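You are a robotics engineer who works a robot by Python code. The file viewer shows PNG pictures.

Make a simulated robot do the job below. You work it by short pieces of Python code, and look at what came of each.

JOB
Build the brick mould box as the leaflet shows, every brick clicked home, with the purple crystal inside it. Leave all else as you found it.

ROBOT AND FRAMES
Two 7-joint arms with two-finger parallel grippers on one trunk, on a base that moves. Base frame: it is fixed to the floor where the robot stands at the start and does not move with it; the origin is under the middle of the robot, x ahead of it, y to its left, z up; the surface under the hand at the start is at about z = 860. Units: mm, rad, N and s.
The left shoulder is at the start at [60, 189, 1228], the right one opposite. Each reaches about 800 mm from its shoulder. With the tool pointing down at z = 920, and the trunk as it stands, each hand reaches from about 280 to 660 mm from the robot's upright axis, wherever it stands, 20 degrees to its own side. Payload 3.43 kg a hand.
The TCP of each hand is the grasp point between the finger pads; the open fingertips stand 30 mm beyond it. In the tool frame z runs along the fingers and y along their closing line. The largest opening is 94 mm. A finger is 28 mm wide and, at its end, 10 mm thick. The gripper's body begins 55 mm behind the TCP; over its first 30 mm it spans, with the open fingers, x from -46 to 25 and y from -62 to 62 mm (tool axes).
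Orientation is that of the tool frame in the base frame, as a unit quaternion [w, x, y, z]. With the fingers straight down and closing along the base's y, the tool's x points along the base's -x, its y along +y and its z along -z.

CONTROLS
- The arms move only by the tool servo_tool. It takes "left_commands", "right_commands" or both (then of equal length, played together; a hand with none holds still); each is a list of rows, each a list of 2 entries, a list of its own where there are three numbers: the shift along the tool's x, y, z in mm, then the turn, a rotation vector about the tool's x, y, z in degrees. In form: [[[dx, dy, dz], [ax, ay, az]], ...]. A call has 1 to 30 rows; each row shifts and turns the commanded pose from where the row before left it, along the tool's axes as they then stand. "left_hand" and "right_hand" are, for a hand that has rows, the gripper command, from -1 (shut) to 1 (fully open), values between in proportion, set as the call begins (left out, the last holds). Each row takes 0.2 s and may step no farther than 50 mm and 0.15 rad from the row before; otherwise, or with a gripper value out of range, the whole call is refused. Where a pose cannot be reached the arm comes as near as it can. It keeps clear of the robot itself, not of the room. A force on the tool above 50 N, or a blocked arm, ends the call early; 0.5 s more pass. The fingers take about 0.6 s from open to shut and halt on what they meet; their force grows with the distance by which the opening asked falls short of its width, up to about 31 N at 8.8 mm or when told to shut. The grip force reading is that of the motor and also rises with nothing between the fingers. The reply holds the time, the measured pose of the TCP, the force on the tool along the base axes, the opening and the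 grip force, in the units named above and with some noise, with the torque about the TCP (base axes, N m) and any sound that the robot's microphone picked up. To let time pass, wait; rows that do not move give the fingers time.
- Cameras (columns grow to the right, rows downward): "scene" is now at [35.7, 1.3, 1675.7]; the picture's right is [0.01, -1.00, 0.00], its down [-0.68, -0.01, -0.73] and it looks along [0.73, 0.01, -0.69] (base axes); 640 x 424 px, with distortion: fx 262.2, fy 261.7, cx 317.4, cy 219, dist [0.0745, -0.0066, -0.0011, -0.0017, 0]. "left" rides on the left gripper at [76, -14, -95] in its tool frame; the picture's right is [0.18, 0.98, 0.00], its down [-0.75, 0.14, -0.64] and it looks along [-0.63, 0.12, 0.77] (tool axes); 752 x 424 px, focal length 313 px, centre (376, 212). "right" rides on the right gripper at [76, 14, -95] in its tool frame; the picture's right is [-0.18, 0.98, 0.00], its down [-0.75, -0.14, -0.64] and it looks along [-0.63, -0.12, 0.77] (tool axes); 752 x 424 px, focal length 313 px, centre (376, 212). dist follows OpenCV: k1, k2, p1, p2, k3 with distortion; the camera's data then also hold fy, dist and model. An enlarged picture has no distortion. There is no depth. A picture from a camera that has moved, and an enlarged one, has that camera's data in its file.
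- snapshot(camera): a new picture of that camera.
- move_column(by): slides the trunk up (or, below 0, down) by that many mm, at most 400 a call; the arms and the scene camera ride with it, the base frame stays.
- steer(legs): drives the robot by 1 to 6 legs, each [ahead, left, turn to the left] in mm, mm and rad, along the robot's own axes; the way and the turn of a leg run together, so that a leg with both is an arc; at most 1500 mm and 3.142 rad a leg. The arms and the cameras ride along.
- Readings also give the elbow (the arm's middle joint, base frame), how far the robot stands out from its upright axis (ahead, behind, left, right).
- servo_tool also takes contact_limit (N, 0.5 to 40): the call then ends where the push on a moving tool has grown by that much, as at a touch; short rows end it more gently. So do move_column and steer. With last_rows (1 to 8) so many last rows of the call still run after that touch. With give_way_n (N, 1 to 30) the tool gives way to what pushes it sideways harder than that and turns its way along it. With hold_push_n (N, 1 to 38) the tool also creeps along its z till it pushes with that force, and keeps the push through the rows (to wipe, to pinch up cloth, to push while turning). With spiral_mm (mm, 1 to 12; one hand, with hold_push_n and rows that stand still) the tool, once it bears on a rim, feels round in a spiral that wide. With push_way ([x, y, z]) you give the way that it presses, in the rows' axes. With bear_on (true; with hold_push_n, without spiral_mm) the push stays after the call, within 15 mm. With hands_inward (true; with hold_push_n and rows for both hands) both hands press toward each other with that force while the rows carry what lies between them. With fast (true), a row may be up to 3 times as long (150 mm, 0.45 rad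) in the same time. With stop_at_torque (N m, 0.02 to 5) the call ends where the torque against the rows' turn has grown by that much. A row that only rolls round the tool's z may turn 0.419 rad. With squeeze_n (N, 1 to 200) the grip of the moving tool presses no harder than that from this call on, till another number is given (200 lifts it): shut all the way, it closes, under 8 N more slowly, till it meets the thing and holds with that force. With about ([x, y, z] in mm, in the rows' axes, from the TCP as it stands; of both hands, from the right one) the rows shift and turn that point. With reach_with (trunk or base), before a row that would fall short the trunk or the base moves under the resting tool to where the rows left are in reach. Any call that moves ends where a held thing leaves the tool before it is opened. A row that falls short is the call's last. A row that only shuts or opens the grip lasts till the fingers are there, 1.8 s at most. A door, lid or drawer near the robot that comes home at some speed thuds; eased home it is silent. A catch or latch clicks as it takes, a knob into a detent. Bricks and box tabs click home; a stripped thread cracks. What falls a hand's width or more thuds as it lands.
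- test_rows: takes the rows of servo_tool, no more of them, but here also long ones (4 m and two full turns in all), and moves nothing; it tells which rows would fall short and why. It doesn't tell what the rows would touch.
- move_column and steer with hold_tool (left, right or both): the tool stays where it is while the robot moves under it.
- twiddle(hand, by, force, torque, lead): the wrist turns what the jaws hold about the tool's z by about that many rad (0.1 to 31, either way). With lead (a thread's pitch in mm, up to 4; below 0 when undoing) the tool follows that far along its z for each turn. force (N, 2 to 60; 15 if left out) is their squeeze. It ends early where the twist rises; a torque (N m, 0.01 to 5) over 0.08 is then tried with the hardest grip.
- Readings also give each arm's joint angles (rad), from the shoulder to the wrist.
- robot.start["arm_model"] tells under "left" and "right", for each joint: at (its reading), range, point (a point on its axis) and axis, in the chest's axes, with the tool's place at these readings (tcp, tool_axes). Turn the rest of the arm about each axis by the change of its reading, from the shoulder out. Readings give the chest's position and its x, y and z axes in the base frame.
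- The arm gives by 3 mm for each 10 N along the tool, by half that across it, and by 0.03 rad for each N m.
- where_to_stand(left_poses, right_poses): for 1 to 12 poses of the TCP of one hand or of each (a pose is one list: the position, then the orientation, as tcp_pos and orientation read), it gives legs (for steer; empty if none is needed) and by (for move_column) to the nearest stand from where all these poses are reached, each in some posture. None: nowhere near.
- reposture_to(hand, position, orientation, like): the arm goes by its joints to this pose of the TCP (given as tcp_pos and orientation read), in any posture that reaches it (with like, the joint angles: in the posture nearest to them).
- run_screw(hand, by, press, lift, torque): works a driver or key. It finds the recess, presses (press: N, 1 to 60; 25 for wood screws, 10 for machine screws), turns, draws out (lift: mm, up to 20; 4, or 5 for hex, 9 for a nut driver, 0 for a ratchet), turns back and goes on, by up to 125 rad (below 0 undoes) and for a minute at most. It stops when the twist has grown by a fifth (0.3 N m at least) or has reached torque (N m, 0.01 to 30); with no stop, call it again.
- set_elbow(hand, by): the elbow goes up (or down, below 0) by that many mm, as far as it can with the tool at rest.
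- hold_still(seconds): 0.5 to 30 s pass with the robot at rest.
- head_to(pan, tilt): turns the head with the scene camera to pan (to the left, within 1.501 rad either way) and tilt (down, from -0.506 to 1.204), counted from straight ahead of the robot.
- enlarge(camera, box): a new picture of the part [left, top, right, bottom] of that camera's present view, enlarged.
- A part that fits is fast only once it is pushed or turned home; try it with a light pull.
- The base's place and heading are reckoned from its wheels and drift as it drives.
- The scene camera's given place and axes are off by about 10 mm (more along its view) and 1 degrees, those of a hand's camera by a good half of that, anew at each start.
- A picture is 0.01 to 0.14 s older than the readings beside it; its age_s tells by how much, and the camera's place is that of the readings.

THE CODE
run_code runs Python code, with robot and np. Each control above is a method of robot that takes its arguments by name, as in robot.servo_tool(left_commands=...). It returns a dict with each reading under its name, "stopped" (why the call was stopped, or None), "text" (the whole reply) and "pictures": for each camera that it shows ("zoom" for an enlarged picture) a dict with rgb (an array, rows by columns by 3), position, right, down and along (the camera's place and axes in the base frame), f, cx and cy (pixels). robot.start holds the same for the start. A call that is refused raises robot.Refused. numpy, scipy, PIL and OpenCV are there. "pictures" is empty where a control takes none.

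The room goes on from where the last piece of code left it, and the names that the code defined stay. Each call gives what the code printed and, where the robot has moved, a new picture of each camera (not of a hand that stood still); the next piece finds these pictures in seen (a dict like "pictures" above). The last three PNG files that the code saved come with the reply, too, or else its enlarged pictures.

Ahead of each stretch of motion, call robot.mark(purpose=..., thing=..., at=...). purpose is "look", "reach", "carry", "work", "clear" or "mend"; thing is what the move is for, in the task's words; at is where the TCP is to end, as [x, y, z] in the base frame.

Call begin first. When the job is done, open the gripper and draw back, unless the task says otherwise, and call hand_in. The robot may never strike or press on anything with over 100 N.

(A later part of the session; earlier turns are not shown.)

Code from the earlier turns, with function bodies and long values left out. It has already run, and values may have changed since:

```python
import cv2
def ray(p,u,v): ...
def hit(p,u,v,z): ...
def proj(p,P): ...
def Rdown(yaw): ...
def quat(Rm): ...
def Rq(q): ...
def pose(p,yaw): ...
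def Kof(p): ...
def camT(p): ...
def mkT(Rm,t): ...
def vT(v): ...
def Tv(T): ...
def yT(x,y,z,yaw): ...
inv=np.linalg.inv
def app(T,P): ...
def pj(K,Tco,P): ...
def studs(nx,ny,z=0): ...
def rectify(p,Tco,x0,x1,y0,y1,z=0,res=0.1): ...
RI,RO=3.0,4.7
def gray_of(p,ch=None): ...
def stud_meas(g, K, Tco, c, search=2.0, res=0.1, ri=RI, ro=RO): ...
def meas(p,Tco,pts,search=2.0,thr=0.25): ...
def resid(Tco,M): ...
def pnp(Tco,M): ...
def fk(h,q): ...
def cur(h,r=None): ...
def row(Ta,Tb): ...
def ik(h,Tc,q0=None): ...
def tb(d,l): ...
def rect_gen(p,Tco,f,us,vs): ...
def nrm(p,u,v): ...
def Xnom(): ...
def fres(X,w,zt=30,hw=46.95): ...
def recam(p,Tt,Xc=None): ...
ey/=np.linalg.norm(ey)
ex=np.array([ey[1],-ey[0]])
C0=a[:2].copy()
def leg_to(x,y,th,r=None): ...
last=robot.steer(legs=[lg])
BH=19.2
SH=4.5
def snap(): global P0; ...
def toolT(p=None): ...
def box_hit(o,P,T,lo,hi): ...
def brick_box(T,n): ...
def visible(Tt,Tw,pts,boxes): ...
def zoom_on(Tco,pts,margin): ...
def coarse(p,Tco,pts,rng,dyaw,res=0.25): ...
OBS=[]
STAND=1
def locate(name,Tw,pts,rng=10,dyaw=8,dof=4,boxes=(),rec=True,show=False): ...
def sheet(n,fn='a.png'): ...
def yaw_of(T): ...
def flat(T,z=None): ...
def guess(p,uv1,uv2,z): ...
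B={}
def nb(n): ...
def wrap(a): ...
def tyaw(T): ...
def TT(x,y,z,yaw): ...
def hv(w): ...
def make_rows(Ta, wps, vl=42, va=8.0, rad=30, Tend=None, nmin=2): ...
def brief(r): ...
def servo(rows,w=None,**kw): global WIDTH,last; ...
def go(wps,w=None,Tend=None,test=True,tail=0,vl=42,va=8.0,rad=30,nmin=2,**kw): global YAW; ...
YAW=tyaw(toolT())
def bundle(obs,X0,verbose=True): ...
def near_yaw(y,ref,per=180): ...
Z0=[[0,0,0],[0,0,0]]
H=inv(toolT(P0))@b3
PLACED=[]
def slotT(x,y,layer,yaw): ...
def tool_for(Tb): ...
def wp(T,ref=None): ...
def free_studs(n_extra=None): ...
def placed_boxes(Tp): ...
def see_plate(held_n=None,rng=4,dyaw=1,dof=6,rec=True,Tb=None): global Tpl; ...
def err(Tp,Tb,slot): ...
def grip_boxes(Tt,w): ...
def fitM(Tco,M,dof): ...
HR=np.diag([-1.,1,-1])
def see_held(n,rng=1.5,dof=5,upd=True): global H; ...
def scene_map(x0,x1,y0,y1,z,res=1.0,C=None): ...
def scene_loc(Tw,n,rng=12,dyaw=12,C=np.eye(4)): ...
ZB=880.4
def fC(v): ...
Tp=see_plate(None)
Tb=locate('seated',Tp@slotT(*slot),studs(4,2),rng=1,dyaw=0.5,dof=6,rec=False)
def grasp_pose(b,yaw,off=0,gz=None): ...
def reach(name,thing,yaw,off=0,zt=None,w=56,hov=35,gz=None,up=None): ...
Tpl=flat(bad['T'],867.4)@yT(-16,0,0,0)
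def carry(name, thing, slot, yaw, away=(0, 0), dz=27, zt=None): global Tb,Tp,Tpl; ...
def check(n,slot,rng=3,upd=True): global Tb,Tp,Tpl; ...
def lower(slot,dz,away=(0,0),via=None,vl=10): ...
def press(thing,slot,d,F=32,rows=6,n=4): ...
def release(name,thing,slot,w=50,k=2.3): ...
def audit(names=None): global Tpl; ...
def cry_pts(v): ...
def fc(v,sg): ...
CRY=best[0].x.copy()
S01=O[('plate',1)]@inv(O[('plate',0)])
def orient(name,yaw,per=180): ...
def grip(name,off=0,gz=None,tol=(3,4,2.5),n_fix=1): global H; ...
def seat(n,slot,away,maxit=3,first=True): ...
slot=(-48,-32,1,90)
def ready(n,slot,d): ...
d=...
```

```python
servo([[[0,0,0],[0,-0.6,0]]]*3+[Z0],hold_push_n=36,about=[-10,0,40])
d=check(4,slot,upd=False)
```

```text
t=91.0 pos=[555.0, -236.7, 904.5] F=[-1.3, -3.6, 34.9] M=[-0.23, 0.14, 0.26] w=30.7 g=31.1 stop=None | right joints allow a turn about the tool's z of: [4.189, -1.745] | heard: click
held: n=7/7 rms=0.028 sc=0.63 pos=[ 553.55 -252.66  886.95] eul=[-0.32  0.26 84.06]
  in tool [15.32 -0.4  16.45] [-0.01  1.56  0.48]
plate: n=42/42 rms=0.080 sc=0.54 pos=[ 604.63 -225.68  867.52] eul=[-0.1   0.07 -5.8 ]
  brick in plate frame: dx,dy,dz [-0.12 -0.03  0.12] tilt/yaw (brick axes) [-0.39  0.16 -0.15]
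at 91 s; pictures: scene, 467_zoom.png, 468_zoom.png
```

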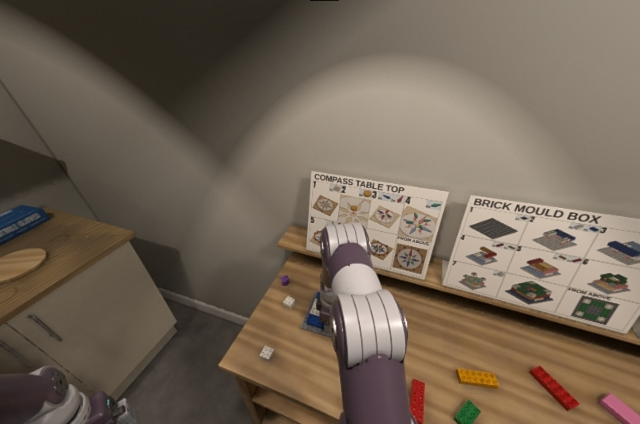

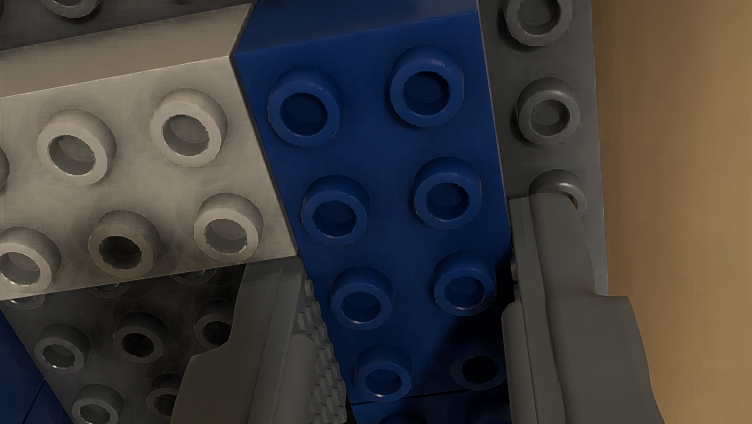

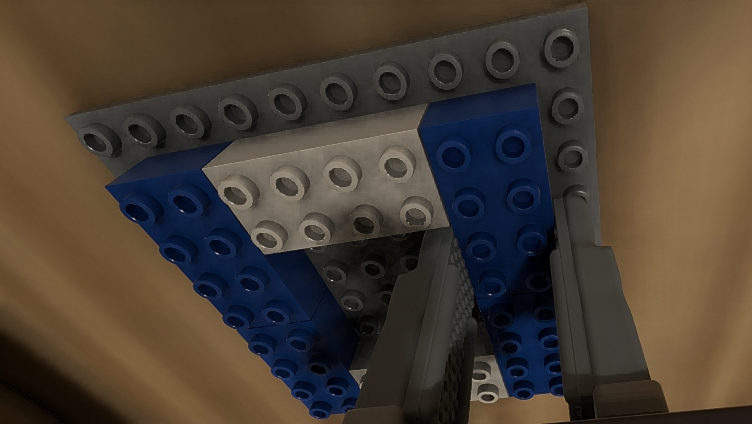

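```python
def release(name,thing,slot,w=56,k=2.45,unrock=0.0):
    if name and name not in [p[0] for p in PLACED]: PLACED.append((name,nb(name),*slot))
    Ts=toolT(P0); robot.mark(purpose='clear',thing=thing,at=[float(Ts[0,3]),float(Ts[1,3]),float(Ts[2,3]+50)])
    u=last['right_wrist_force'][2]/k
    servo([[[0,0,-u*0.55],[0,unrock*0.55,0]],[[0,0,-u*0.45],[0,unrock*0.45,0]]],**(dict(about=[0,0,35]) if unrock else {}))
    u=max(0,last['right_wrist_force'][2]/k)
    servo([[[0,0,-float(u)],[0,0,0]]],w=w)
def carry(name,thing,slot,yaw,away=(0,0),dz=30,zt=None):
    global Tp,Tb,Tpl
    n=nb(name); Ts=toolT(); Tg=tool_for(Tpl@yT(away[0],away[1],dz,0)@slotT(*slot)); e=wp(Tg,yaw); assert abs(e[3]-yaw)<25,(e,yaw)
    robot.mark(purpose='carry',thing=thing,at=[float(v) for v in tool_for(Tpl@slotT(*slot))[:3,3]])
    zt=zt or e[2]+27
    go([(Ts[0,3],Ts[1,3],max(Ts[2,3]+55,zt-15),YAW),(e[0],e[1],zt,e[3]),e],tail=1)
    return check(n,slot,rng=5)
release('blue4','blue 2x4 brick',slot,w=52,unrock=0.6)
audit()
orient('or1',74)
reach('or1','orange 2x6 brick',74)
grip('or1')
slot=(48,16,2,90)
carry('or1','orange 2x6 brick',slot,84,dz=22); sheet(2)
```

```text
t=91.7 pos=[555.3, -236.2, 904.6] F=[0.0, 0.8, 2.9] M=[0.34, -0.09, 0.15] w=30.7 g=31.0 stop=None | right joints allow a turn about the tool's z of: [4.189, -1.745]
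t=92.3 pos=[556.1, -236.0, 904.8] F=[-0.9, 0.0, 0.0] M=[0.01, 0.02, 0.04] w=52.7 g=0.1 stop=None | right joints allow a turn about the tool's z of: [4.189, -1.745]
plate: n=13/14 rms=0.023 sc=0.60 pos=[ 605.46 -226.9   867.97] eul=[-0.22 -0.05 -6.15]
blue1: n=3/3 rms=0.049 sc=0.56 pos=[ 656.67 -199.83  887.09] eul=[-5.000e-02  2.200e-01  8.389e+01]
  brick in plate frame: dx,dy,dz [ 0.04  0.33 -0.  ] tilt/yaw (brick axes) [0.   0.   0.04]
blue3: n=8/8 rms=0.021 sc=0.57 pos=[ 649.71 -263.73  887.42] eul=[-5.000e-02  2.000e-01  8.383e+01]
  brick in plate frame: dx,dy,dz [-0.04  0.04  0.08] tilt/yaw (brick axes) [ 0.   -0.03 -0.02]
w24b: n=8/8 rms=0.025 sc=0.58 pos=[ 600.27 -274.43  887.46] eul=[-0.22 -0.03 -6.08]
  brick in plate frame: dx,dy,dz [-0.05  0.11  0.1 ] tilt/yaw (brick axes) [-0.    0.02  0.07]
w24a: n=3/3 rms=0.007 sc=0.65 pos=[ 610.68 -178.81  886.98] eul=[-0.22 -0.05 -6.11]
  brick in plate frame: dx,dy,dz [ 0.06  0.3  -0.  ] tilt/yaw (brick axes) [0.   0.   0.03]
blue2: n=8/8 rms=0.042 sc=0.59 pos=[ 561.08 -190.17  887.47] eul=[-5.000e-02  3.900e-01  8.394e+01]
  brick in plate frame: dx,dy,dz [-0.04 -0.31  0.46] tilt/yaw (brick axes) [-0.    0.17  0.08]
blue4: n=8/8 rms=0.012 sc=0.64 pos=[ 554.28 -253.59  887.51] eul=[-5.000e-02  3.300e-01  8.367e+01]
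  brick in plate frame: dx,dy,dz [-0.01 -0.09  0.26] tilt/yaw (brick axes) [-0.    0.11 -0.18]
t=94.4 pos=[470.0, -373.9, 930.0] F=[0.7, 0.7, -0.3] M=[-0.01, 0.01, -0.01] w=56.2 g=0.0 stop=None | right joints allow a turn about the tool's z of: [6.283, -4.538]
or1: n=12/12 rms=0.028 sc=0.56 pos=[ 468.52 -376.98  881.13] eul=[ 0.    0.   73.65]
t=95.4 pos=[471.1, -377.2, 899.3] F=[0.5, -0.6, -0.1] M=[0.0, -0.01, 0.01] w=56.2 g=0.1 stop=None | right joints allow a turn about the tool's z of: [6.283, -4.538]
or1: n=12/12 rms=0.039 sc=0.54 pos=[ 468.59 -378.12  881.1 ] eul=[ 0.   -0.   73.53]
  grasp error [-0.56  1.12  1.03]
t=95.9 pos=[470.4, -378.1, 898.8] F=[-0.6, 0.6, 0.3] M=[0.02, -0.01, 0.05] w=30.6 g=31.0 stop=None | right_mean force: [0.16, -0.13, 0.12] | right joints allow a turn about the tool's z of: [6.283, -4.538]
held: n=9/9 rms=0.046 sc=0.54 pos=[ 469.27 -377.57  881.58] eul=[-0.12 -0.15 74.25]
  in tool [-1.17 -0.24 18.32] [ 0.   -0.09  0.52]
t=98.2 pos=[654.2, -215.5, 947.8] F=[-0.1, 0.4, -0.4] M=[-0.01, 0.05, -0.04] w=30.6 g=31.0 stop=None | right joints allow a turn about the tool's z of: [4.014, -1.745]
held: n=9/9 rms=0.042 sc=0.60 pos=[ 654.25 -214.67  928.02] eul=[ 0.2   0.2  83.64]
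  in tool [-1.2  -0.2  18.34] [-0.   -0.09  0.49]
plate: n=33/33 rms=0.047 sc=0.62 pos=[ 604.88 -226.69  867.45] eul=[-0.01  0.14 -6.13]
  brick in plate frame: dx,dy,dz [-0.34  1.22 22.29] tilt/yaw (brick axes) [ 0.06  0.19 -0.23]
at 98 s; pictures: scene, right, left, a.png
```

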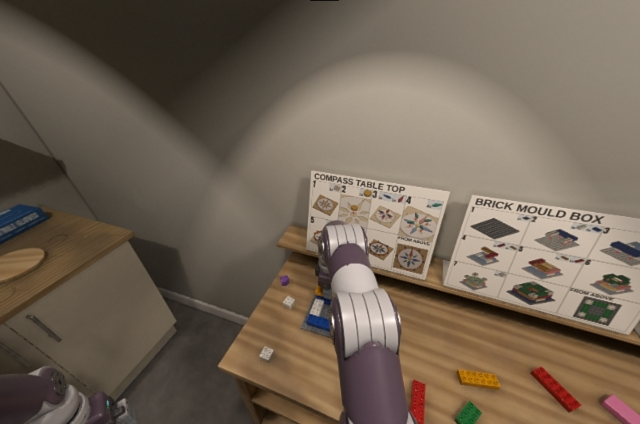

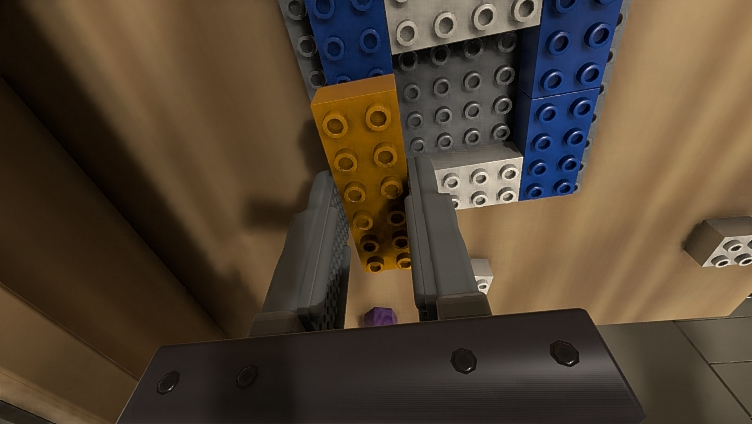

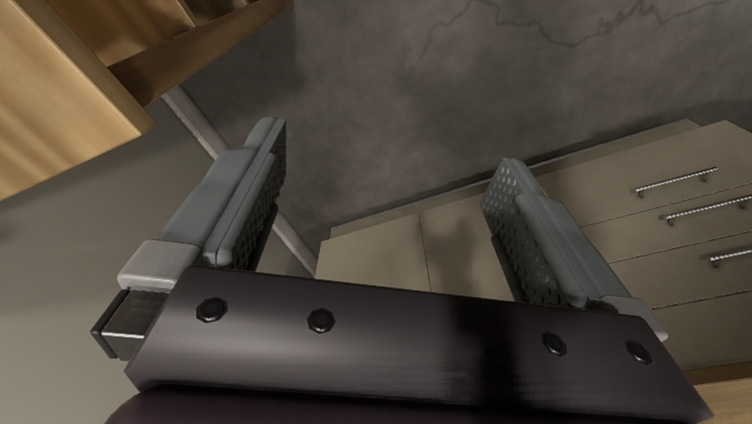

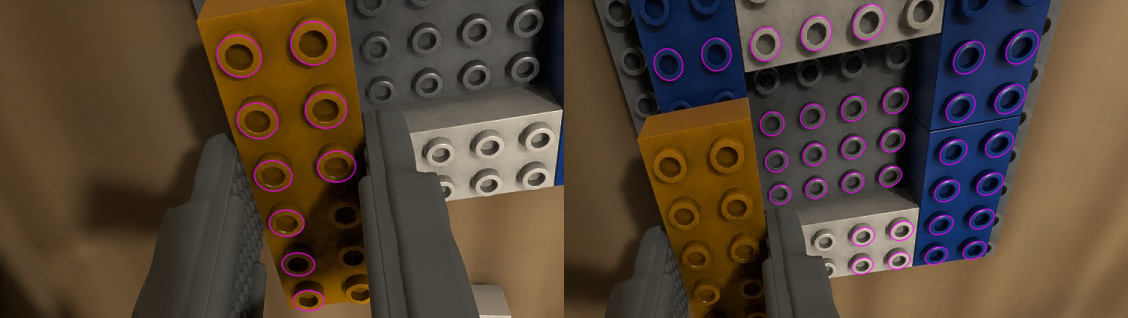

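```python
lower(slot,4.4)
d=seat(6,slot,(0,0),maxit=2,first=False)
if ready(6,slot,d): ok,d=press('orange 2x6 brick',slot,[0,0],F=38,n=6)
sheet(2)
```

```text
t=99.4 pos=[654.4, -218.1, 928.8] F=[0.2, 0.0, 1.8] M=[-0.01, -0.01, -0.12] w=30.6 g=30.9 stop=None | right joints allow a turn about the tool's z of: [4.014, -1.745]
held: n=9/9 rms=0.057 sc=0.58 pos=[ 654.13 -217.05  909.89] eul=[ 1.800e-01 -1.000e-02  8.395e+01]
  in tool [-1.21 -0.21 18.37] [ 0.   -0.15  0.49]
plate: n=33/34 rms=0.040 sc=0.62 pos=[ 604.81 -227.88  867.68] eul=[-0.1   0.13 -6.15]
  brick in plate frame: dx,dy,dz [-0.23 -0.03  3.95] tilt/yaw (brick axes) [ 0.04 -0.11  0.1 ]
t=100.7 pos=[655.4, -216.8, 924.8] F=[-4.0, -2.9, 32.8] M=[-0.19, 0.21, -0.06] w=30.6 g=31.0 stop=None | right_mean force: [-2.39, -2.48, 24.0] | right joints allow a turn about the tool's z of: [4.014, -1.745] | heard: click
held: n=9/9 rms=0.054 sc=0.57 pos=[ 654.59 -216.41  904.84] eul=[-2.300e-01 -8.000e-02  8.382e+01]
  in tool [-1.23 -0.28 18.25] [ 0.   -0.2   0.42]
plate: n=11/11 rms=0.027 sc=0.61 pos=[ 605.16 -227.2   866.25] eul=[ 0.05 -0.01 -6.21]
  brick in plate frame: dx,dy,dz [-0.02  0.1   0.18] tilt/yaw (brick axes) [-0.22 -0.03  0.03]
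at 101 s; pictures: scene, right, left, a.png
```

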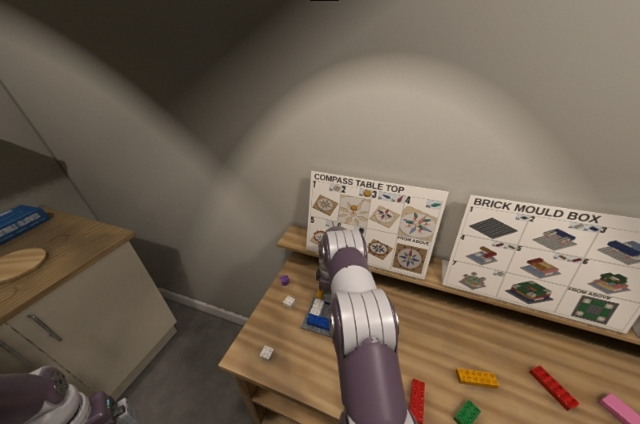

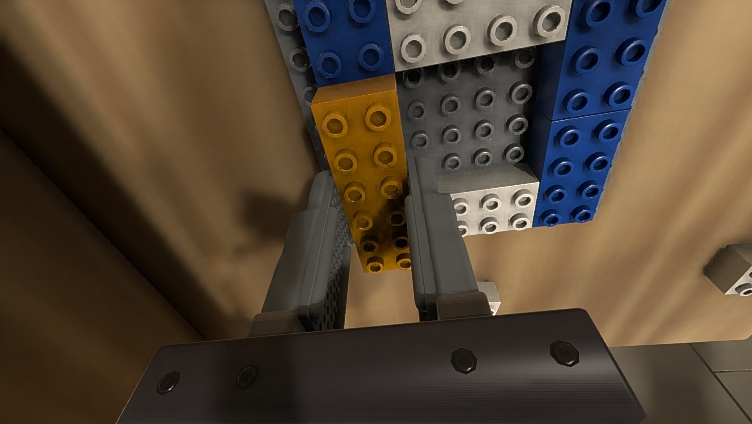

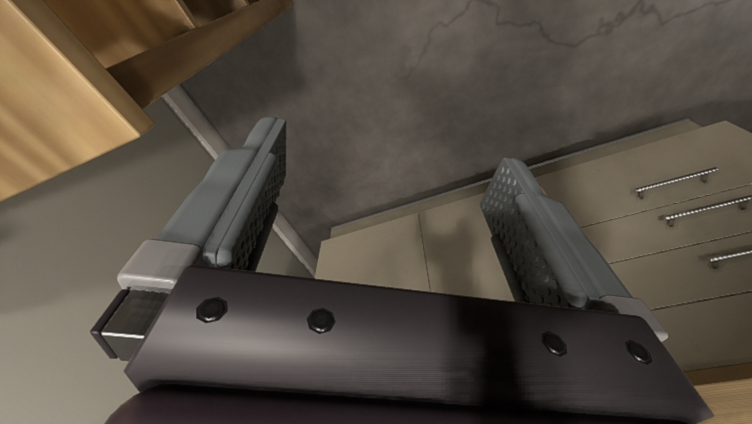

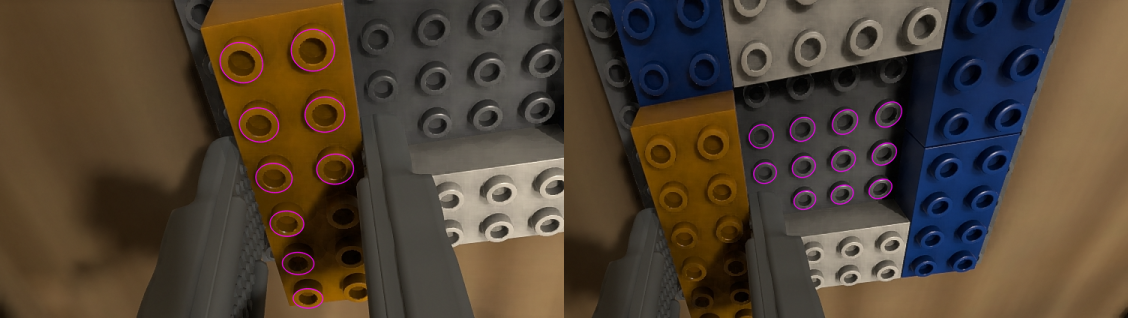

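```python
def brick_box(T,n): return (T,[-n*8,-16,-SH-BH],[n*8,16,-3.0])
def coarse(p,Tco,pts,rng,dyaw,res=0.25):
    lo=pts[:,:2].min(0); hi=pts[:,:2].max(0); ex_=rng+np.abs(pts[:,:2]).max()*np.radians(dyaw)*1.5+8
    xs=np.arange(lo[0]-ex_,hi[0]+ex_,res); ys=np.arange(lo[1]-ex_,hi[1]+ex_,res); Xg,Yg=np.meshgrid(xs,ys); g=gray_of(p); SC={}
    n=int(5.5/res); a=np.arange(-n,n+1)*res; A,B_=np.meshgrid(a,a); rr=np.hypot(A,B_)+1e-6
    k=np.exp(-(rr-RI)**2/(2*0.25**2))/RI+np.exp(-(rr-RO)**2/(2*0.25**2))/RO; k/=k.sum()
    for z in set(np.round(pts[:,2],1)):
        uv=pj(Kof(p),Tco,np.stack([Xg,Yg,0*Xg+z],-1)).astype(np.float32)
        im=cv2.GaussianBlur(cv2.remap(g,uv[...,0],uv[...,1],cv2.INTER_LINEAR,borderMode=cv2.BORDER_REPLICATE),(0,0),1.0)
        gx=cv2.Sobel(im,cv2.CV_32F,1,0)/8/res; gy=cv2.Sobel(im,cv2.CV_32F,0,1)/8/res; m=np.hypot(gx,gy)+1e-6; w=m/(m+0.15)
        sc=cv2.filter2D(w*(gx*gx-gy*gy)/m**2,-1,k*(A*A-B_*B_)/rr**2)+cv2.filter2D(w*2*gx*gy/m**2,-1,k*2*A*B_/rr**2)
        SC[z]=cv2.GaussianBlur(cv2.dilate(np.clip(sc,0,None)**2,np.ones((3,3))),(0,0),1.5)
    N=int(rng/res); best=(-1,)
    for yw in np.arange(-dyaw,dyaw+0.01,0.5 if len(pts)>12 else 1.0):
        q=app(yT(0,0,0,yw),pts); acc=0
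        for c in q:
            i=int(round((c[0]-xs[0])/res)); j=int(round((c[1]-ys[0])/res)); acc=acc+SC[np.round(c[2],1)][j-N:j+N+1,i-N:i+N+1]
        j,i=np.unravel_index(acc.argmax(),acc.shape)
        if acc[j,i]>best[0]: best=(acc[j,i],(i-N)*res,(j-N)*res,yw)
    return Tco@yT(best[1],best[2],0,best[3])
def see_plate(held_n=None,rng=4,dyaw=1,dof=6,rec=False,Tb=None):
    T=Tpl
    for it in range(2):
        bx=placed_boxes(T)
        if held_n:
            Th,lo,hi=brick_box(toolT(P0)@H if Tb is None else Tb,held_n); bx.append((Th,np.array(lo)-1,np.array(hi)+[1,1,4]))
        T0=T; T=locate('plate',T,free_studs(),rng=rng if it==0 else 0,dyaw=dyaw,dof=dof,boxes=bx,rec=rec)
        if T is None or np.abs(T[:3,3]-T0[:3,3]).max()<2: break
    return T
release('or1','orange 2x6 brick',slot,w=56)
audit(['or1','blue2','blue4','w24a'])
orient('red1',-9)
reach('red1','red 2x6 brick',-9,off=-2)
B['w22c']=yT(*app(S01,[357,-415,ZB]),0)
grip('red1',off=-2)
slot=(16,-48,2,0)
carry('red1','red 2x6 brick',slot,-6,away=(0,-1.5)); sheet(2)
```

```text
t=101.4 pos=[654.8, -215.9, 925.0] F=[-1.5, -1.1, 9.3] M=[-0.01, -0.04, 0.05] w=30.6 g=31.0 stop=None | right joints allow a turn about the tool's z of: [4.014, -1.745]
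t=102.2 pos=[653.7, -217.6, 925.0] F=[-0.3, -0.8, -1.0] M=[0.0, 0.02, -0.05] w=56.7 g=0.1 stop=None | right joints allow a turn about the tool's z of: [4.014, -1.745]
plate: n=11/11 rms=0.049 sc=0.63 pos=[ 604.71 -227.64  868.44] eul=[ 0.05 -0.1  -6.13]
w24a: n=4/4 rms=0.020 sc=0.59 pos=[ 609.72 -179.79  887.66] eul=[ 0.05 -0.2  -6.13]
  brick in plate frame: dx,dy,dz [-0.09  0.13 -0.02] tilt/yaw (brick axes) [-0.  -0.1  0. ]
blue2: n=8/8 rms=0.024 sc=0.63 pos=[ 560.57 -191.09  888.1 ] eul=[-0.1   0.31 84.09]
  brick in plate frame: dx,dy,dz [ 0.24 -0.36  0.52] tilt/yaw (brick axes) [-0.    0.36  0.22]
blue4: n=4/4 rms=0.036 sc=0.60 pos=[ 554.01 -254.68  888.49] eul=[-0.1   0.3  83.93]
  brick in plate frame: dx,dy,dz [ 0.51 -0.28  0.97] tilt/yaw (brick axes) [0.   0.35 0.07]
or1: n=12/12 rms=0.026 sc=0.60 pos=[ 654.14 -216.76  906.88] eul=[-0.1  -0.09 83.96]
  brick in plate frame: dx,dy,dz [ 0.05  0.13 -0.06] tilt/yaw (brick axes) [-0.   -0.03  0.09]
t=105.9 pos=[399.5, -498.1, 934.1] F=[0.4, 0.1, -0.4] M=[0.0, -0.04, 0.01] w=56.7 g=0.1 stop=None | right joints allow a turn about the tool's z of: [6.109, -5.411]
red1: n=12/12 rms=0.047 sc=0.61 pos=[ 400.24 -501.57  880.01] eul=[-0.    0.   -8.93]
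t=107.1 pos=[400.4, -501.5, 897.9] F=[0.3, 0.6, 0.5] M=[-0.01, 0.03, 0.01] w=56.7 g=0.0 stop=None | right joints allow a turn about the tool's z of: [6.109, -5.411]
red1: n=12/12 rms=0.033 sc=0.63 pos=[ 399.25 -500.83  881.85] eul=[-0.    0.   -8.87]
  grasp error [ 1.85  0.3  -0.52]
t=108.0 pos=[402.0, -501.3, 896.5] F=[-0.3, 0.0, -0.2] M=[-0.02, 0.01, 0.0] w=30.4 g=31.4 stop=None | right_mean force: [-0.24, -0.28, 0.05] | right joints allow a turn about the tool's z of: [6.109, -5.411]
held: n=9/9 rms=0.032 sc=0.62 pos=[ 402.63 -504.49  881.02] eul=[ 0.06  0.02 -8.72]
  in tool [-0.58 -0.28 15.79] [ 0.   -0.11  0.17]
t=110.9 pos=[614.4, -275.4, 952.6] F=[-0.1, 0.8, 0.4] M=[0.01, 0.01, 0.0] w=30.4 g=31.5 stop=None | right joints allow a turn about the tool's z of: [2.618, -3.316]
held: n=9/9 rms=0.062 sc=0.63 pos=[ 615.17 -275.12  936.93] eul=[-0.   -0.   -6.17]
  in tool [-0.59 -0.29 15.8 ] [-0.    0.02  0.21]
plate: n=37/38 rms=0.070 sc=0.56 pos=[ 605.91 -225.77  868.13] eul=[ 0.04  0.14 -6.17]
  brick in plate frame: dx,dy,dz [-1.670e+00 -1.000e-02  3.048e+01] tilt/yaw (brick axes) [-0.04 -0.15 -0.  ]
at 111 s; pictures: scene, right, left, a.png
```

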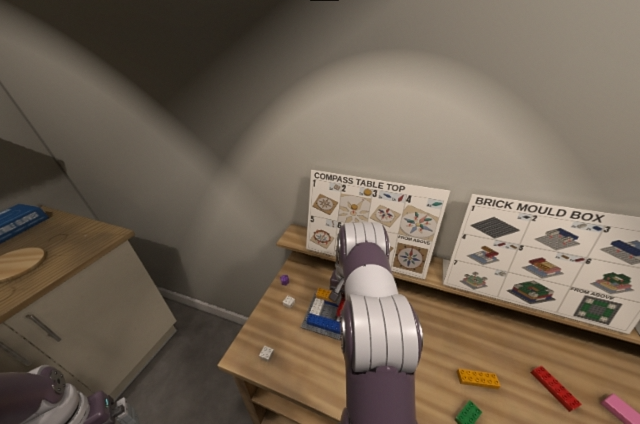

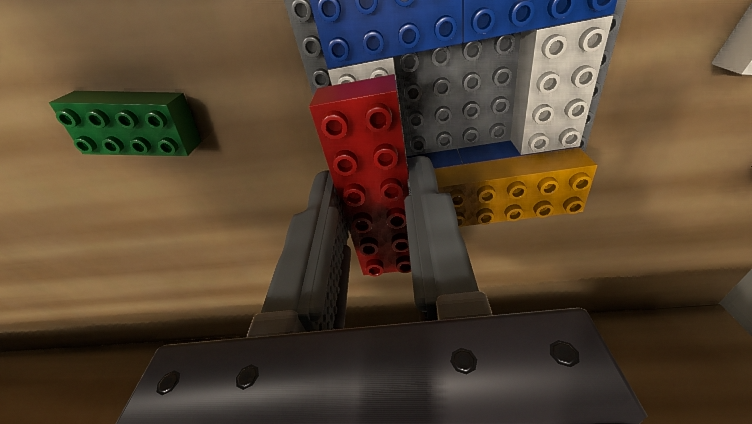

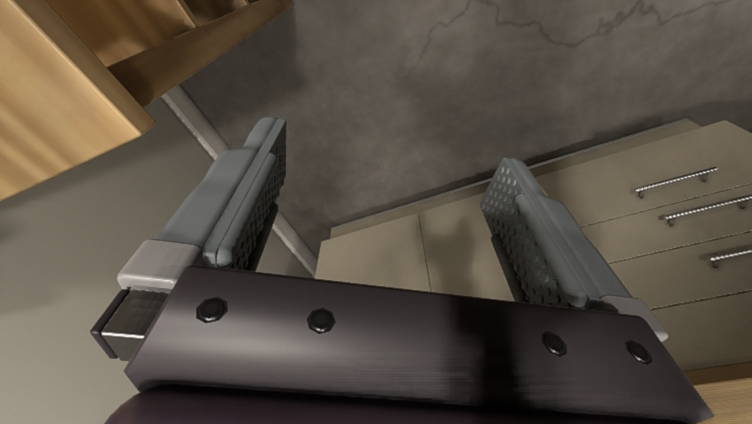

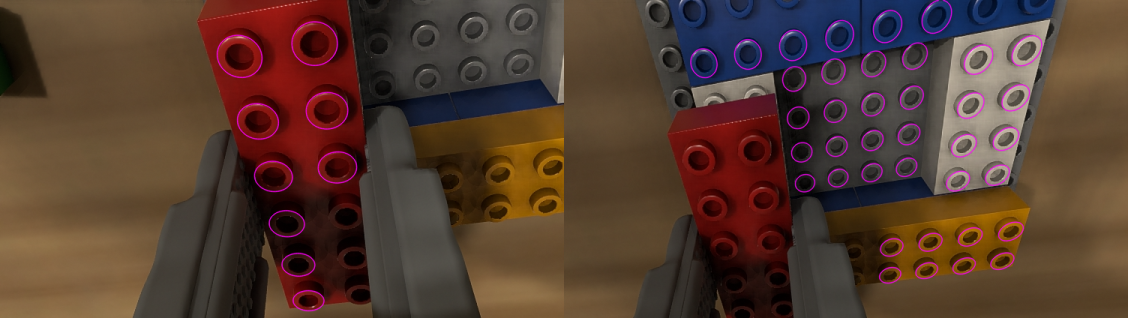

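```python
d=seat(6,slot,(-0.001,-1.5),maxit=2)
if ready(6,slot,d): ok,d=press('red 2x6 brick',slot,[0,0],F=38,n=6)
sheet(2)
```

```text
t=111.9 pos=[614.0, -277.7, 926.3] F=[0.1, 1.0, 1.5] M=[0.04, 0.02, -0.01] w=30.4 g=30.4 stop=None | right joints allow a turn about the tool's z of: [2.618, -3.316]
held: n=9/9 rms=0.071 sc=0.62 pos=[ 614.52 -276.7   911.  ] eul=[ 0.02 -0.02 -6.11]
  in tool [-0.61 -0.3  15.82] [-0.    0.    0.21]
plate: n=36/37 rms=0.066 sc=0.57 pos=[ 605.52 -227.18  868.04] eul=[ 0.15  0.01 -6.13]
  brick in plate frame: dx,dy,dz [-1.78 -0.17  4.69] tilt/yaw (brick axes) [-0.13 -0.03  0.02]
t=112.6 pos=[615.2, -276.3, 925.7] F=[-0.3, -0.6, 3.6] M=[0.0, 0.05, 0.02] w=30.4 g=31.1 stop=None | right joints allow a turn about the tool's z of: [2.618, -3.316]
held: n=9/9 rms=0.071 sc=0.61 pos=[ 617.01 -276.19  909.02] eul=[-0.07 -0.09 -6.12]
  in tool [-0.61 -0.3  15.83] [ 0.   -0.06  0.2 ]
plate: n=33/33 rms=0.064 sc=0.58 pos=[ 606.09 -226.88  867.04] eul=[ 0.02  0.11 -6.02]
  brick in plate frame: dx,dy,dz [-0.05  0.13  3.64] tilt/yaw (brick axes) [-0.09 -0.2  -0.09]
t=114.0 pos=[616.0, -276.1, 922.1] F=[-4.8, -3.0, 36.3] M=[-0.11, 0.28, 0.01] w=30.4 g=31.2 stop=None | right_mean force: [-3.0, -2.44, 25.76] | right joints allow a turn about the tool's z of: [2.618, -3.316] | heard: click
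held: n=9/9 rms=0.067 sc=0.60 pos=[ 616.13 -277.4   907.  ] eul=[-0.17 -0.06 -6.04]
  in tool [-0.63 -0.3  15.67] [-0.    0.34  0.24]
plate: n=35/36 rms=0.066 sc=0.57 pos=[ 605.2  -228.21  868.48] eul=[-0.03  0.03 -5.98]
  brick in plate frame: dx,dy,dz [-0.03  0.2   0.11] tilt/yaw (brick axes) [-0.14 -0.08 -0.07]
at 114 s; pictures: scene, right, left, a.png
```

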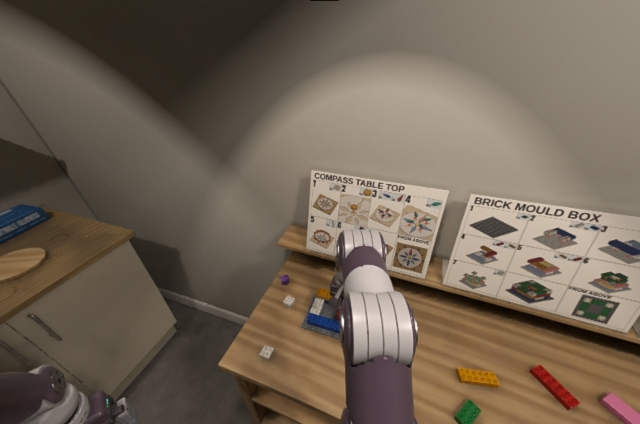

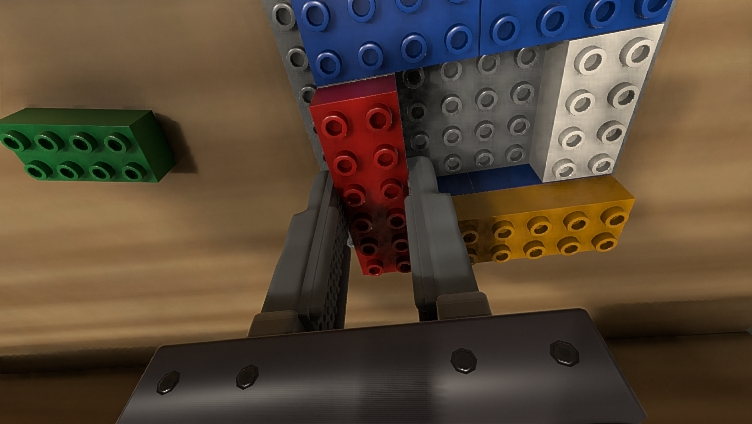

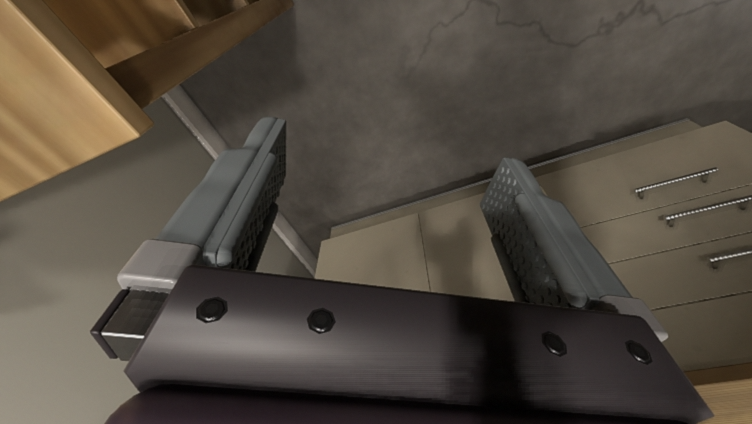

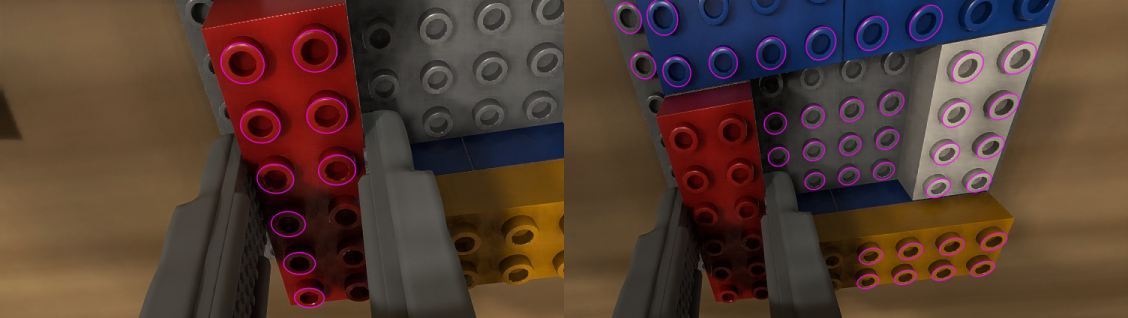

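```python
release('red1','red 2x6 brick',slot,w=56,k=2.3)
audit(['or1','red1','blue2','blue4','w24a'])
B['or2']=flat([o for o in OBS if o['name']=='or2'][-2]['T'],ZB); orient('or2',97)
reach('or2','orange 2x6 brick',97,off=2.5)
grip('or2',off=2.5,tol=(2.2,4,2.5))
slot=(-48,-16,2,90)
carry('or2','orange 2x6 brick',slot,84,away=(-1.5,0)); sheet(2)
```

```text
t=114.7 pos=[618.3, -275.5, 921.8] F=[0.4, 0.3, 2.1] M=[-0.06, -0.18, 0.0] w=30.4 g=30.7 stop=None | right joints allow a turn about the tool's z of: [2.618, -3.316]
t=115.3 pos=[617.7, -277.2, 921.8] F=[1.1, -0.7, -1.1] M=[0.02, -0.03, -0.02] w=56.6 g=0.1 stop=None | right joints allow a turn about the tool's z of: [2.618, -3.316]
plate: n=11/11 rms=0.025 sc=0.58 pos=[ 605.62 -227.1   867.42] eul=[ 0.09  0.21 -5.93]
w24a: n=8/8 rms=0.034 sc=0.59 pos=[ 610.5  -179.53  887.07] eul=[ 0.09  0.33 -5.85]
  brick in plate frame: dx,dy,dz [-0.13 -0.15  0.38] tilt/yaw (brick axes) [-0.    0.12  0.08]
blue2: n=2/2 rms=0.002 sc=0.70 pos=[ 561.26 -190.29  886.84] eul=[ 0.21 -0.09 84.08]
  brick in plate frame: dx,dy,dz [0.01 0.06 0.  ] tilt/yaw (brick axes) [0.   0.   0.01]
blue4: n=5/5 rms=0.022 sc=0.69 pos=[ 554.56 -253.95  886.78] eul=[ 0.21 -0.23 83.93]
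  brick in plate frame: dx,dy,dz [-0.08  0.05  0.04] tilt/yaw (brick axes) [-0.   -0.14 -0.14]
or1: n=7/7 rms=0.016 sc=0.59 pos=[ 655.04 -216.26  905.99] eul=[ 2.100e-01 -3.000e-02  8.407e+01]
  brick in plate frame: dx,dy,dz [-0.11 -0.05  0.32] tilt/yaw (brick axes) [ 0.    0.05 -0.  ]
red1: n=12/12 rms=0.040 sc=0.64 pos=[ 616.55 -276.48  905.91] eul=[ 0.09  0.01 -6.  ]
  brick in plate frame: dx,dy,dz [-0.16  0.08  0.22] tilt/yaw (brick axes) [-0.   -0.2  -0.07]
t=119.1 pos=[495.4, -665.1, 933.8] F=[1.0, -0.3, 0.0] M=[0.03, 0.0, 0.0] w=56.6 g=0.1 stop=None | right joints allow a turn about the tool's z of: [5.411, -0.524]
or2: n=12/12 rms=0.058 sc=0.57 pos=[ 496.24 -665.77  880.45] eul=[-0.   0.  96.4]
t=120.1 pos=[496.5, -661.8, 895.3] F=[0.2, -0.4, -0.4] M=[-0.01, -0.01, 0.01] w=56.6 g=0.1 stop=None | right joints allow a turn about the tool's z of: [5.411, -0.524]
or2: n=12/12 rms=0.046 sc=0.57 pos=[ 495.11 -666.08  880.69] eul=[ 0.   0.  96.5]
  grasp error [ 0.28  0.52 -1.76]
t=121.2 pos=[496.3, -662.0, 895.3] F=[-0.9, 0.2, -0.1] M=[0.0, -0.03, 0.02] w=30.6 g=30.8 stop=None | right_mean force: [-0.07, 0.05, -0.14] | right joints allow a turn about the tool's z of: [5.411, -0.524]
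held: n=9/9 rms=0.022 sc=0.60 pos=[ 496.23 -667.25  879.97] eul=[ 1.500e-01 -9.000e-02  9.663e+01]
  in tool [ 2.83 -0.26 15.49] [-0.   -0.01 -0.06]
t=124.5 pos=[557.1, -233.8, 956.0] F=[0.2, 0.6, -0.8] M=[0.0, -0.03, 0.02] w=30.6 g=31.1 stop=None | right joints allow a turn about the tool's z of: [4.014, -1.745]
held: n=9/9 rms=0.035 sc=0.61 pos=[ 556.59 -237.9   939.31] eul=[-1.000e-02 -3.600e-01  8.366e+01]
  in tool [ 2.88 -0.26 15.49] [-0.   -0.05 -0.03]
plate: n=40/40 rms=0.083 sc=0.53 pos=[ 606.5  -227.31  868.  ] eul=[-0.14 -0.14 -6.09]
  brick in plate frame: dx,dy,dz [-0.33  0.   32.99] tilt/yaw (brick axes) [ 0.13 -0.5  -0.25]
at 124 s; pictures: scene, right, left, a.png
```

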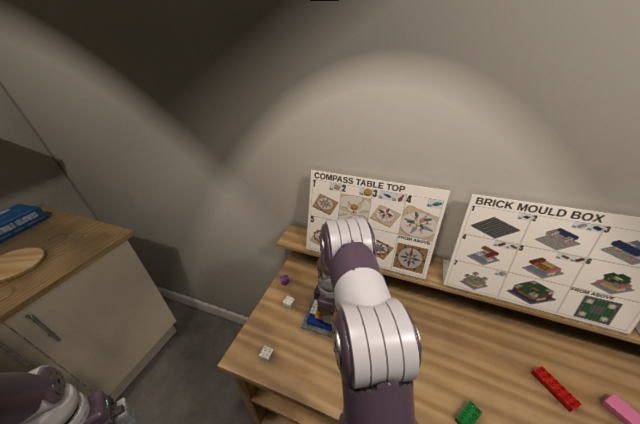

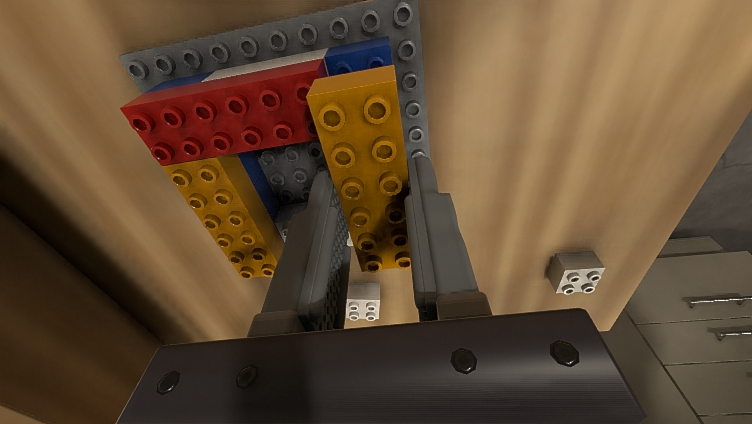

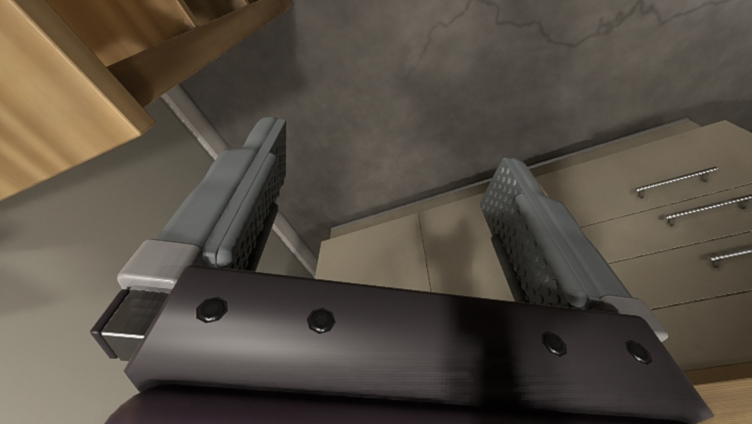

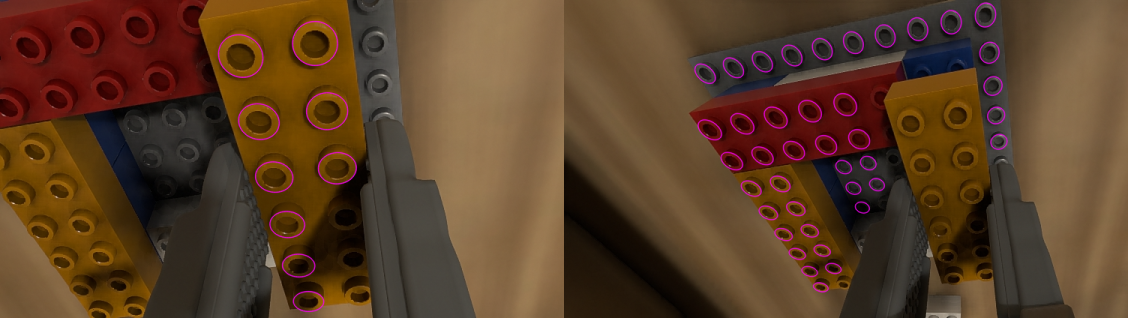

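```python
d=seat(6,slot,(-1.5,0),maxit=2)
if ready(6,slot,d): ok,d=press('orange 2x6 brick',slot,[0,0],F=38,n=6)
sheet(2)
```

```text
t=125.7 pos=[557.4, -232.6, 926.1] F=[0.2, -0.2, -0.2] M=[0.0, 0.0, 0.01] w=30.6 g=30.8 stop=None | right joints allow a turn about the tool's z of: [4.014, -1.745]
held: n=9/9 rms=0.022 sc=0.59 pos=[ 556.23 -237.36  909.87] eul=[-0.2  -0.19 84.07]
  in tool [ 2.87 -0.27 15.52] [ 0.   -0.08 -0.01]
plate: n=38/38 rms=0.089 sc=0.54 pos=[ 605.49 -226.99  867.42] eul=[-0.05  0.08 -6.09]
  brick in plate frame: dx,dy,dz [0.06 0.43 3.97] tilt/yaw (brick axes) [-0.28 -0.24  0.15]
t=126.4 pos=[557.4, -232.6, 925.8] F=[-0.7, -1.1, 6.6] M=[-0.05, 0.04, -0.01] w=30.6 g=31.2 stop=None | right joints allow a turn about the tool's z of: [4.014, -1.745]
held: n=9/9 rms=0.023 sc=0.59 pos=[ 556.24 -237.33  909.55] eul=[-0.25 -0.17 84.09]
  in tool [ 2.86 -0.26 15.51] [-0.   -0.09  0.01]
plate: n=38/38 rms=0.082 sc=0.54 pos=[ 605.66 -226.43  867.49] eul=[-0.13  0.04 -5.9 ]
  brick in plate frame: dx,dy,dz [-0.07 -0.01  3.59] tilt/yaw (brick axes) [-0.3  -0.3  -0.01]
t=127.8 pos=[558.0, -232.6, 921.9] F=[-2.8, -4.0, 36.6] M=[-0.21, 0.22, -0.03] w=30.6 g=30.9 stop=None | right_mean force: [-1.65, -3.79, 26.71] | right joints allow a turn about the tool's z of: [4.014, -1.745] | heard: click
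held: n=10/10 rms=0.060 sc=0.58 pos=[ 556.27 -236.81  906.63] eul=[-5.900e-01 -4.000e-02  8.406e+01]
  in tool [ 2.84 -0.37 15.46] [ 0.   -0.17  0.06]
plate: n=38/38 rms=0.098 sc=0.54 pos=[ 605.64 -226.06  868.18] eul=[-0.19  0.03 -5.9 ]
  brick in plate frame: dx,dy,dz [-0.03  0.1  -0.03] tilt/yaw (brick axes) [-0.62 -0.24 -0.05]
at 128 s; pictures: scene, right, left, a.png
```

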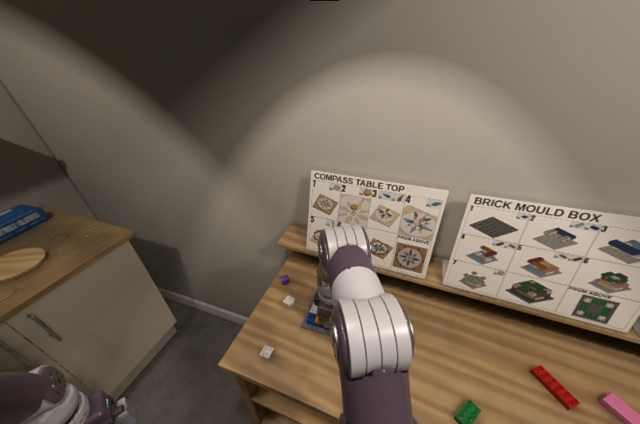

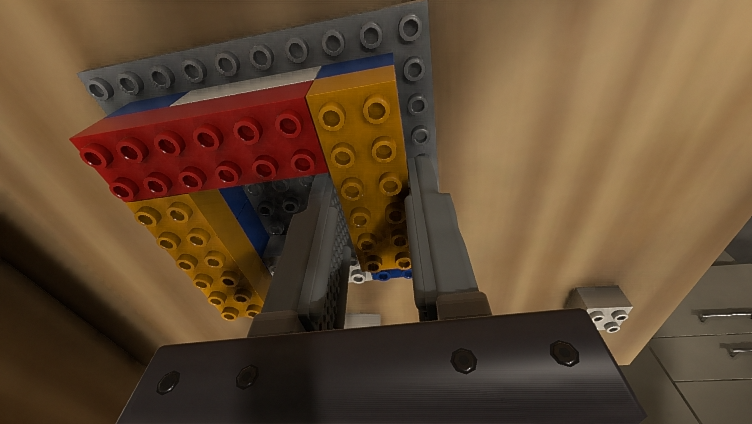

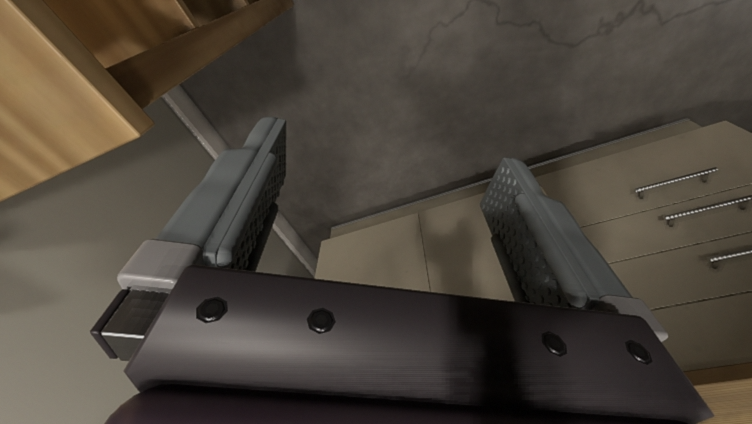

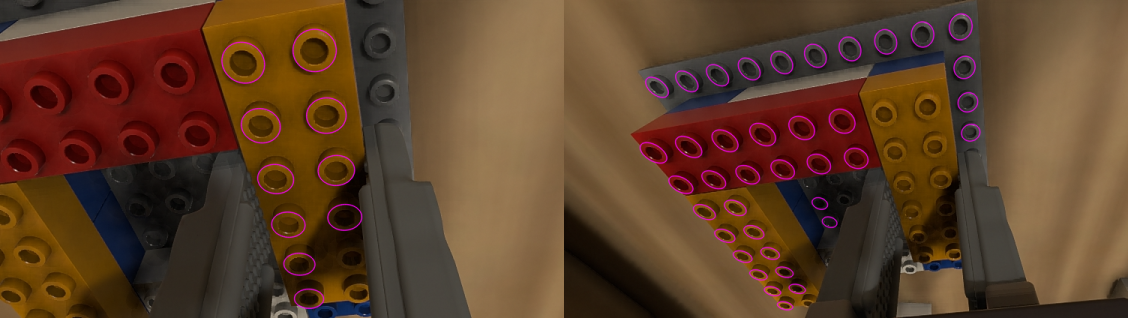

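```python
release('or2','orange 2x6 brick',slot,w=56,k=2.4)
audit(['or1','red1','or2','blue2','w24a'])
for k in ('red2','gr1'): B[k]=flat([o for o in OBS if o['name']==k and len(o['M'])>=3][0]['T'],ZB); print(k,B[k][:2,3],yaw_of(B[k]))
EY=(S01[:2,:2]@ey); EX=(S01[:2,:2]@ex); print(EX,EY,(app(S01,[*C0,0])[:2]-np.array(last['robot x, y, heading'][:2]))@EX)
def shift_world(C):
    global Tpl,EX,EY,CRY
    for k in B: B[k]=flat(C@B[k],ZB)
    Tpl=flat(C@Tpl); EX=C[:2,:2]@EX; EY=C[:2,:2]@EY; CRY[:2]=app(C,[CRY[0],CRY[1],0])[:2]; CRY[2]+=yaw_of(C)
def drive(v):
    global last,STAND
    x,y,t=last['robot x, y, heading']; last=robot.steer(legs=[leg_to(x+v[0],y+v[1],t)]); brief(last); print(last['robot x, y, heading'],[x+v[0],y+v[1],t]); STAND+=1; snap()
orient('red2',33); v=-100*EY; g=grasp_pose(B['red2'],33,2.5); Ts=toolT()
robot.mark(purpose='reach',thing='red 2x6 brick',at=[float(q) for q in g[:3]])
go([(Ts[0,3],Ts[1,3],Ts[2,3]+52,YAW),(g[0]-v[0],g[1]-v[1],g[2]+75,g[3]),(g[0]-v[0],g[1]-v[1],g[2]+55,g[3])])
drive(v)
old=B['red2']; new=locate('red2',old,studs(6,2),rng=12,dyaw=4); sheet(1)
```

```text
t=128.7 pos=[558.0, -232.2, 921.9] F=[0.3, 0.5, 0.1] M=[-0.07, -0.07, 0.05] w=30.6 g=31.1 stop=None | right joints allow a turn about the tool's z of: [4.014, -1.745]
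t=129.3 pos=[557.9, -232.3, 922.2] F=[-0.1, 0.0, -0.1] M=[0.03, -0.01, 0.03] w=56.3 g=0.1 stop=None | right_mean force: [0.03, 0.09, -0.16] | right joints allow a turn about the tool's z of: [4.014, -1.745]
plate: n=19/19 rms=0.056 sc=0.55 pos=[ 605.5  -225.28  867.36] eul=[-0.03 -0.02 -5.59]
w24a: n=2/2 rms=0.014 sc=0.67 pos=[ 610.22 -177.13  886.53] eul=[-0.03 -0.02 -5.56]
  brick in plate frame: dx,dy,dz [0.02 0.37 0.  ] tilt/yaw (brick axes) [ 0.   -0.    0.03]
blue2: n=2/2 rms=0.033 sc=0.61 pos=[ 560.77 -188.39  886.52] eul=[-2.000e-02  3.000e-02  8.436e+01]
  brick in plate frame: dx,dy,dz [-0.1   0.35  0.  ] tilt/yaw (brick axes) [-0.   -0.   -0.05]
or1: n=7/7 rms=0.014 sc=0.55 pos=[ 654.74 -213.89  905.95] eul=[-2.000e-02 -2.000e-02  8.444e+01]
  brick in plate frame: dx,dy,dz [-0.09  0.11  0.18] tilt/yaw (brick axes) [ 0.   -0.06  0.02]
red1: n=12/12 rms=0.013 sc=0.60 pos=[ 616.6  -274.47  906.06] eul=[-0.03  0.09 -5.53]
  brick in plate frame: dx,dy,dz [-0.15  0.1   0.26] tilt/yaw (brick axes) [0.   0.11 0.05]
or2: n=12/12 rms=0.028 sc=0.60 pos=[ 556.19 -236.46  905.84] eul=[-2.000e-02 -1.200e-01  8.437e+01]
  brick in plate frame: dx,dy,dz [0.03 0.06 0.09] tilt/yaw (brick axes) [-0.   -0.15 -0.05]
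red2 [ 523.40579204 -854.13576586] 33.52973630607951
gr1 [ 398.67761965 -620.35538921] -40.688392496536075
[ 0.98870584 -0.14986913] [0.14986913 0.98870584] 310.4315794203288
t=132.8 pos=[538.4, -753.9, 953.6] F=[0.4, -0.1, 0.5] M=[0.01, 0.02, 0.02] w=56.3 g=0.1 stop=None | right joints allow a turn about the tool's z of: [4.363, -1.571]
t=134.6 pos=[522.0, -853.1, 953.4] F=[0.0, -0.5, 0.1] M=[0.03, 0.0, 0.03] w=56.3 g=0.1 stop=None | 
[-15.4, -392.7, 0.854] [np.float64(-10.486913368860302), np.float64(-387.8705842385604), 0.856]
red2: n=12/12 rms=0.034 sc=0.57 pos=[ 523.08 -853.44  882.05] eul=[ 0.    0.   33.44]
at 135 s; pictures: scene, right, left, a.png
```

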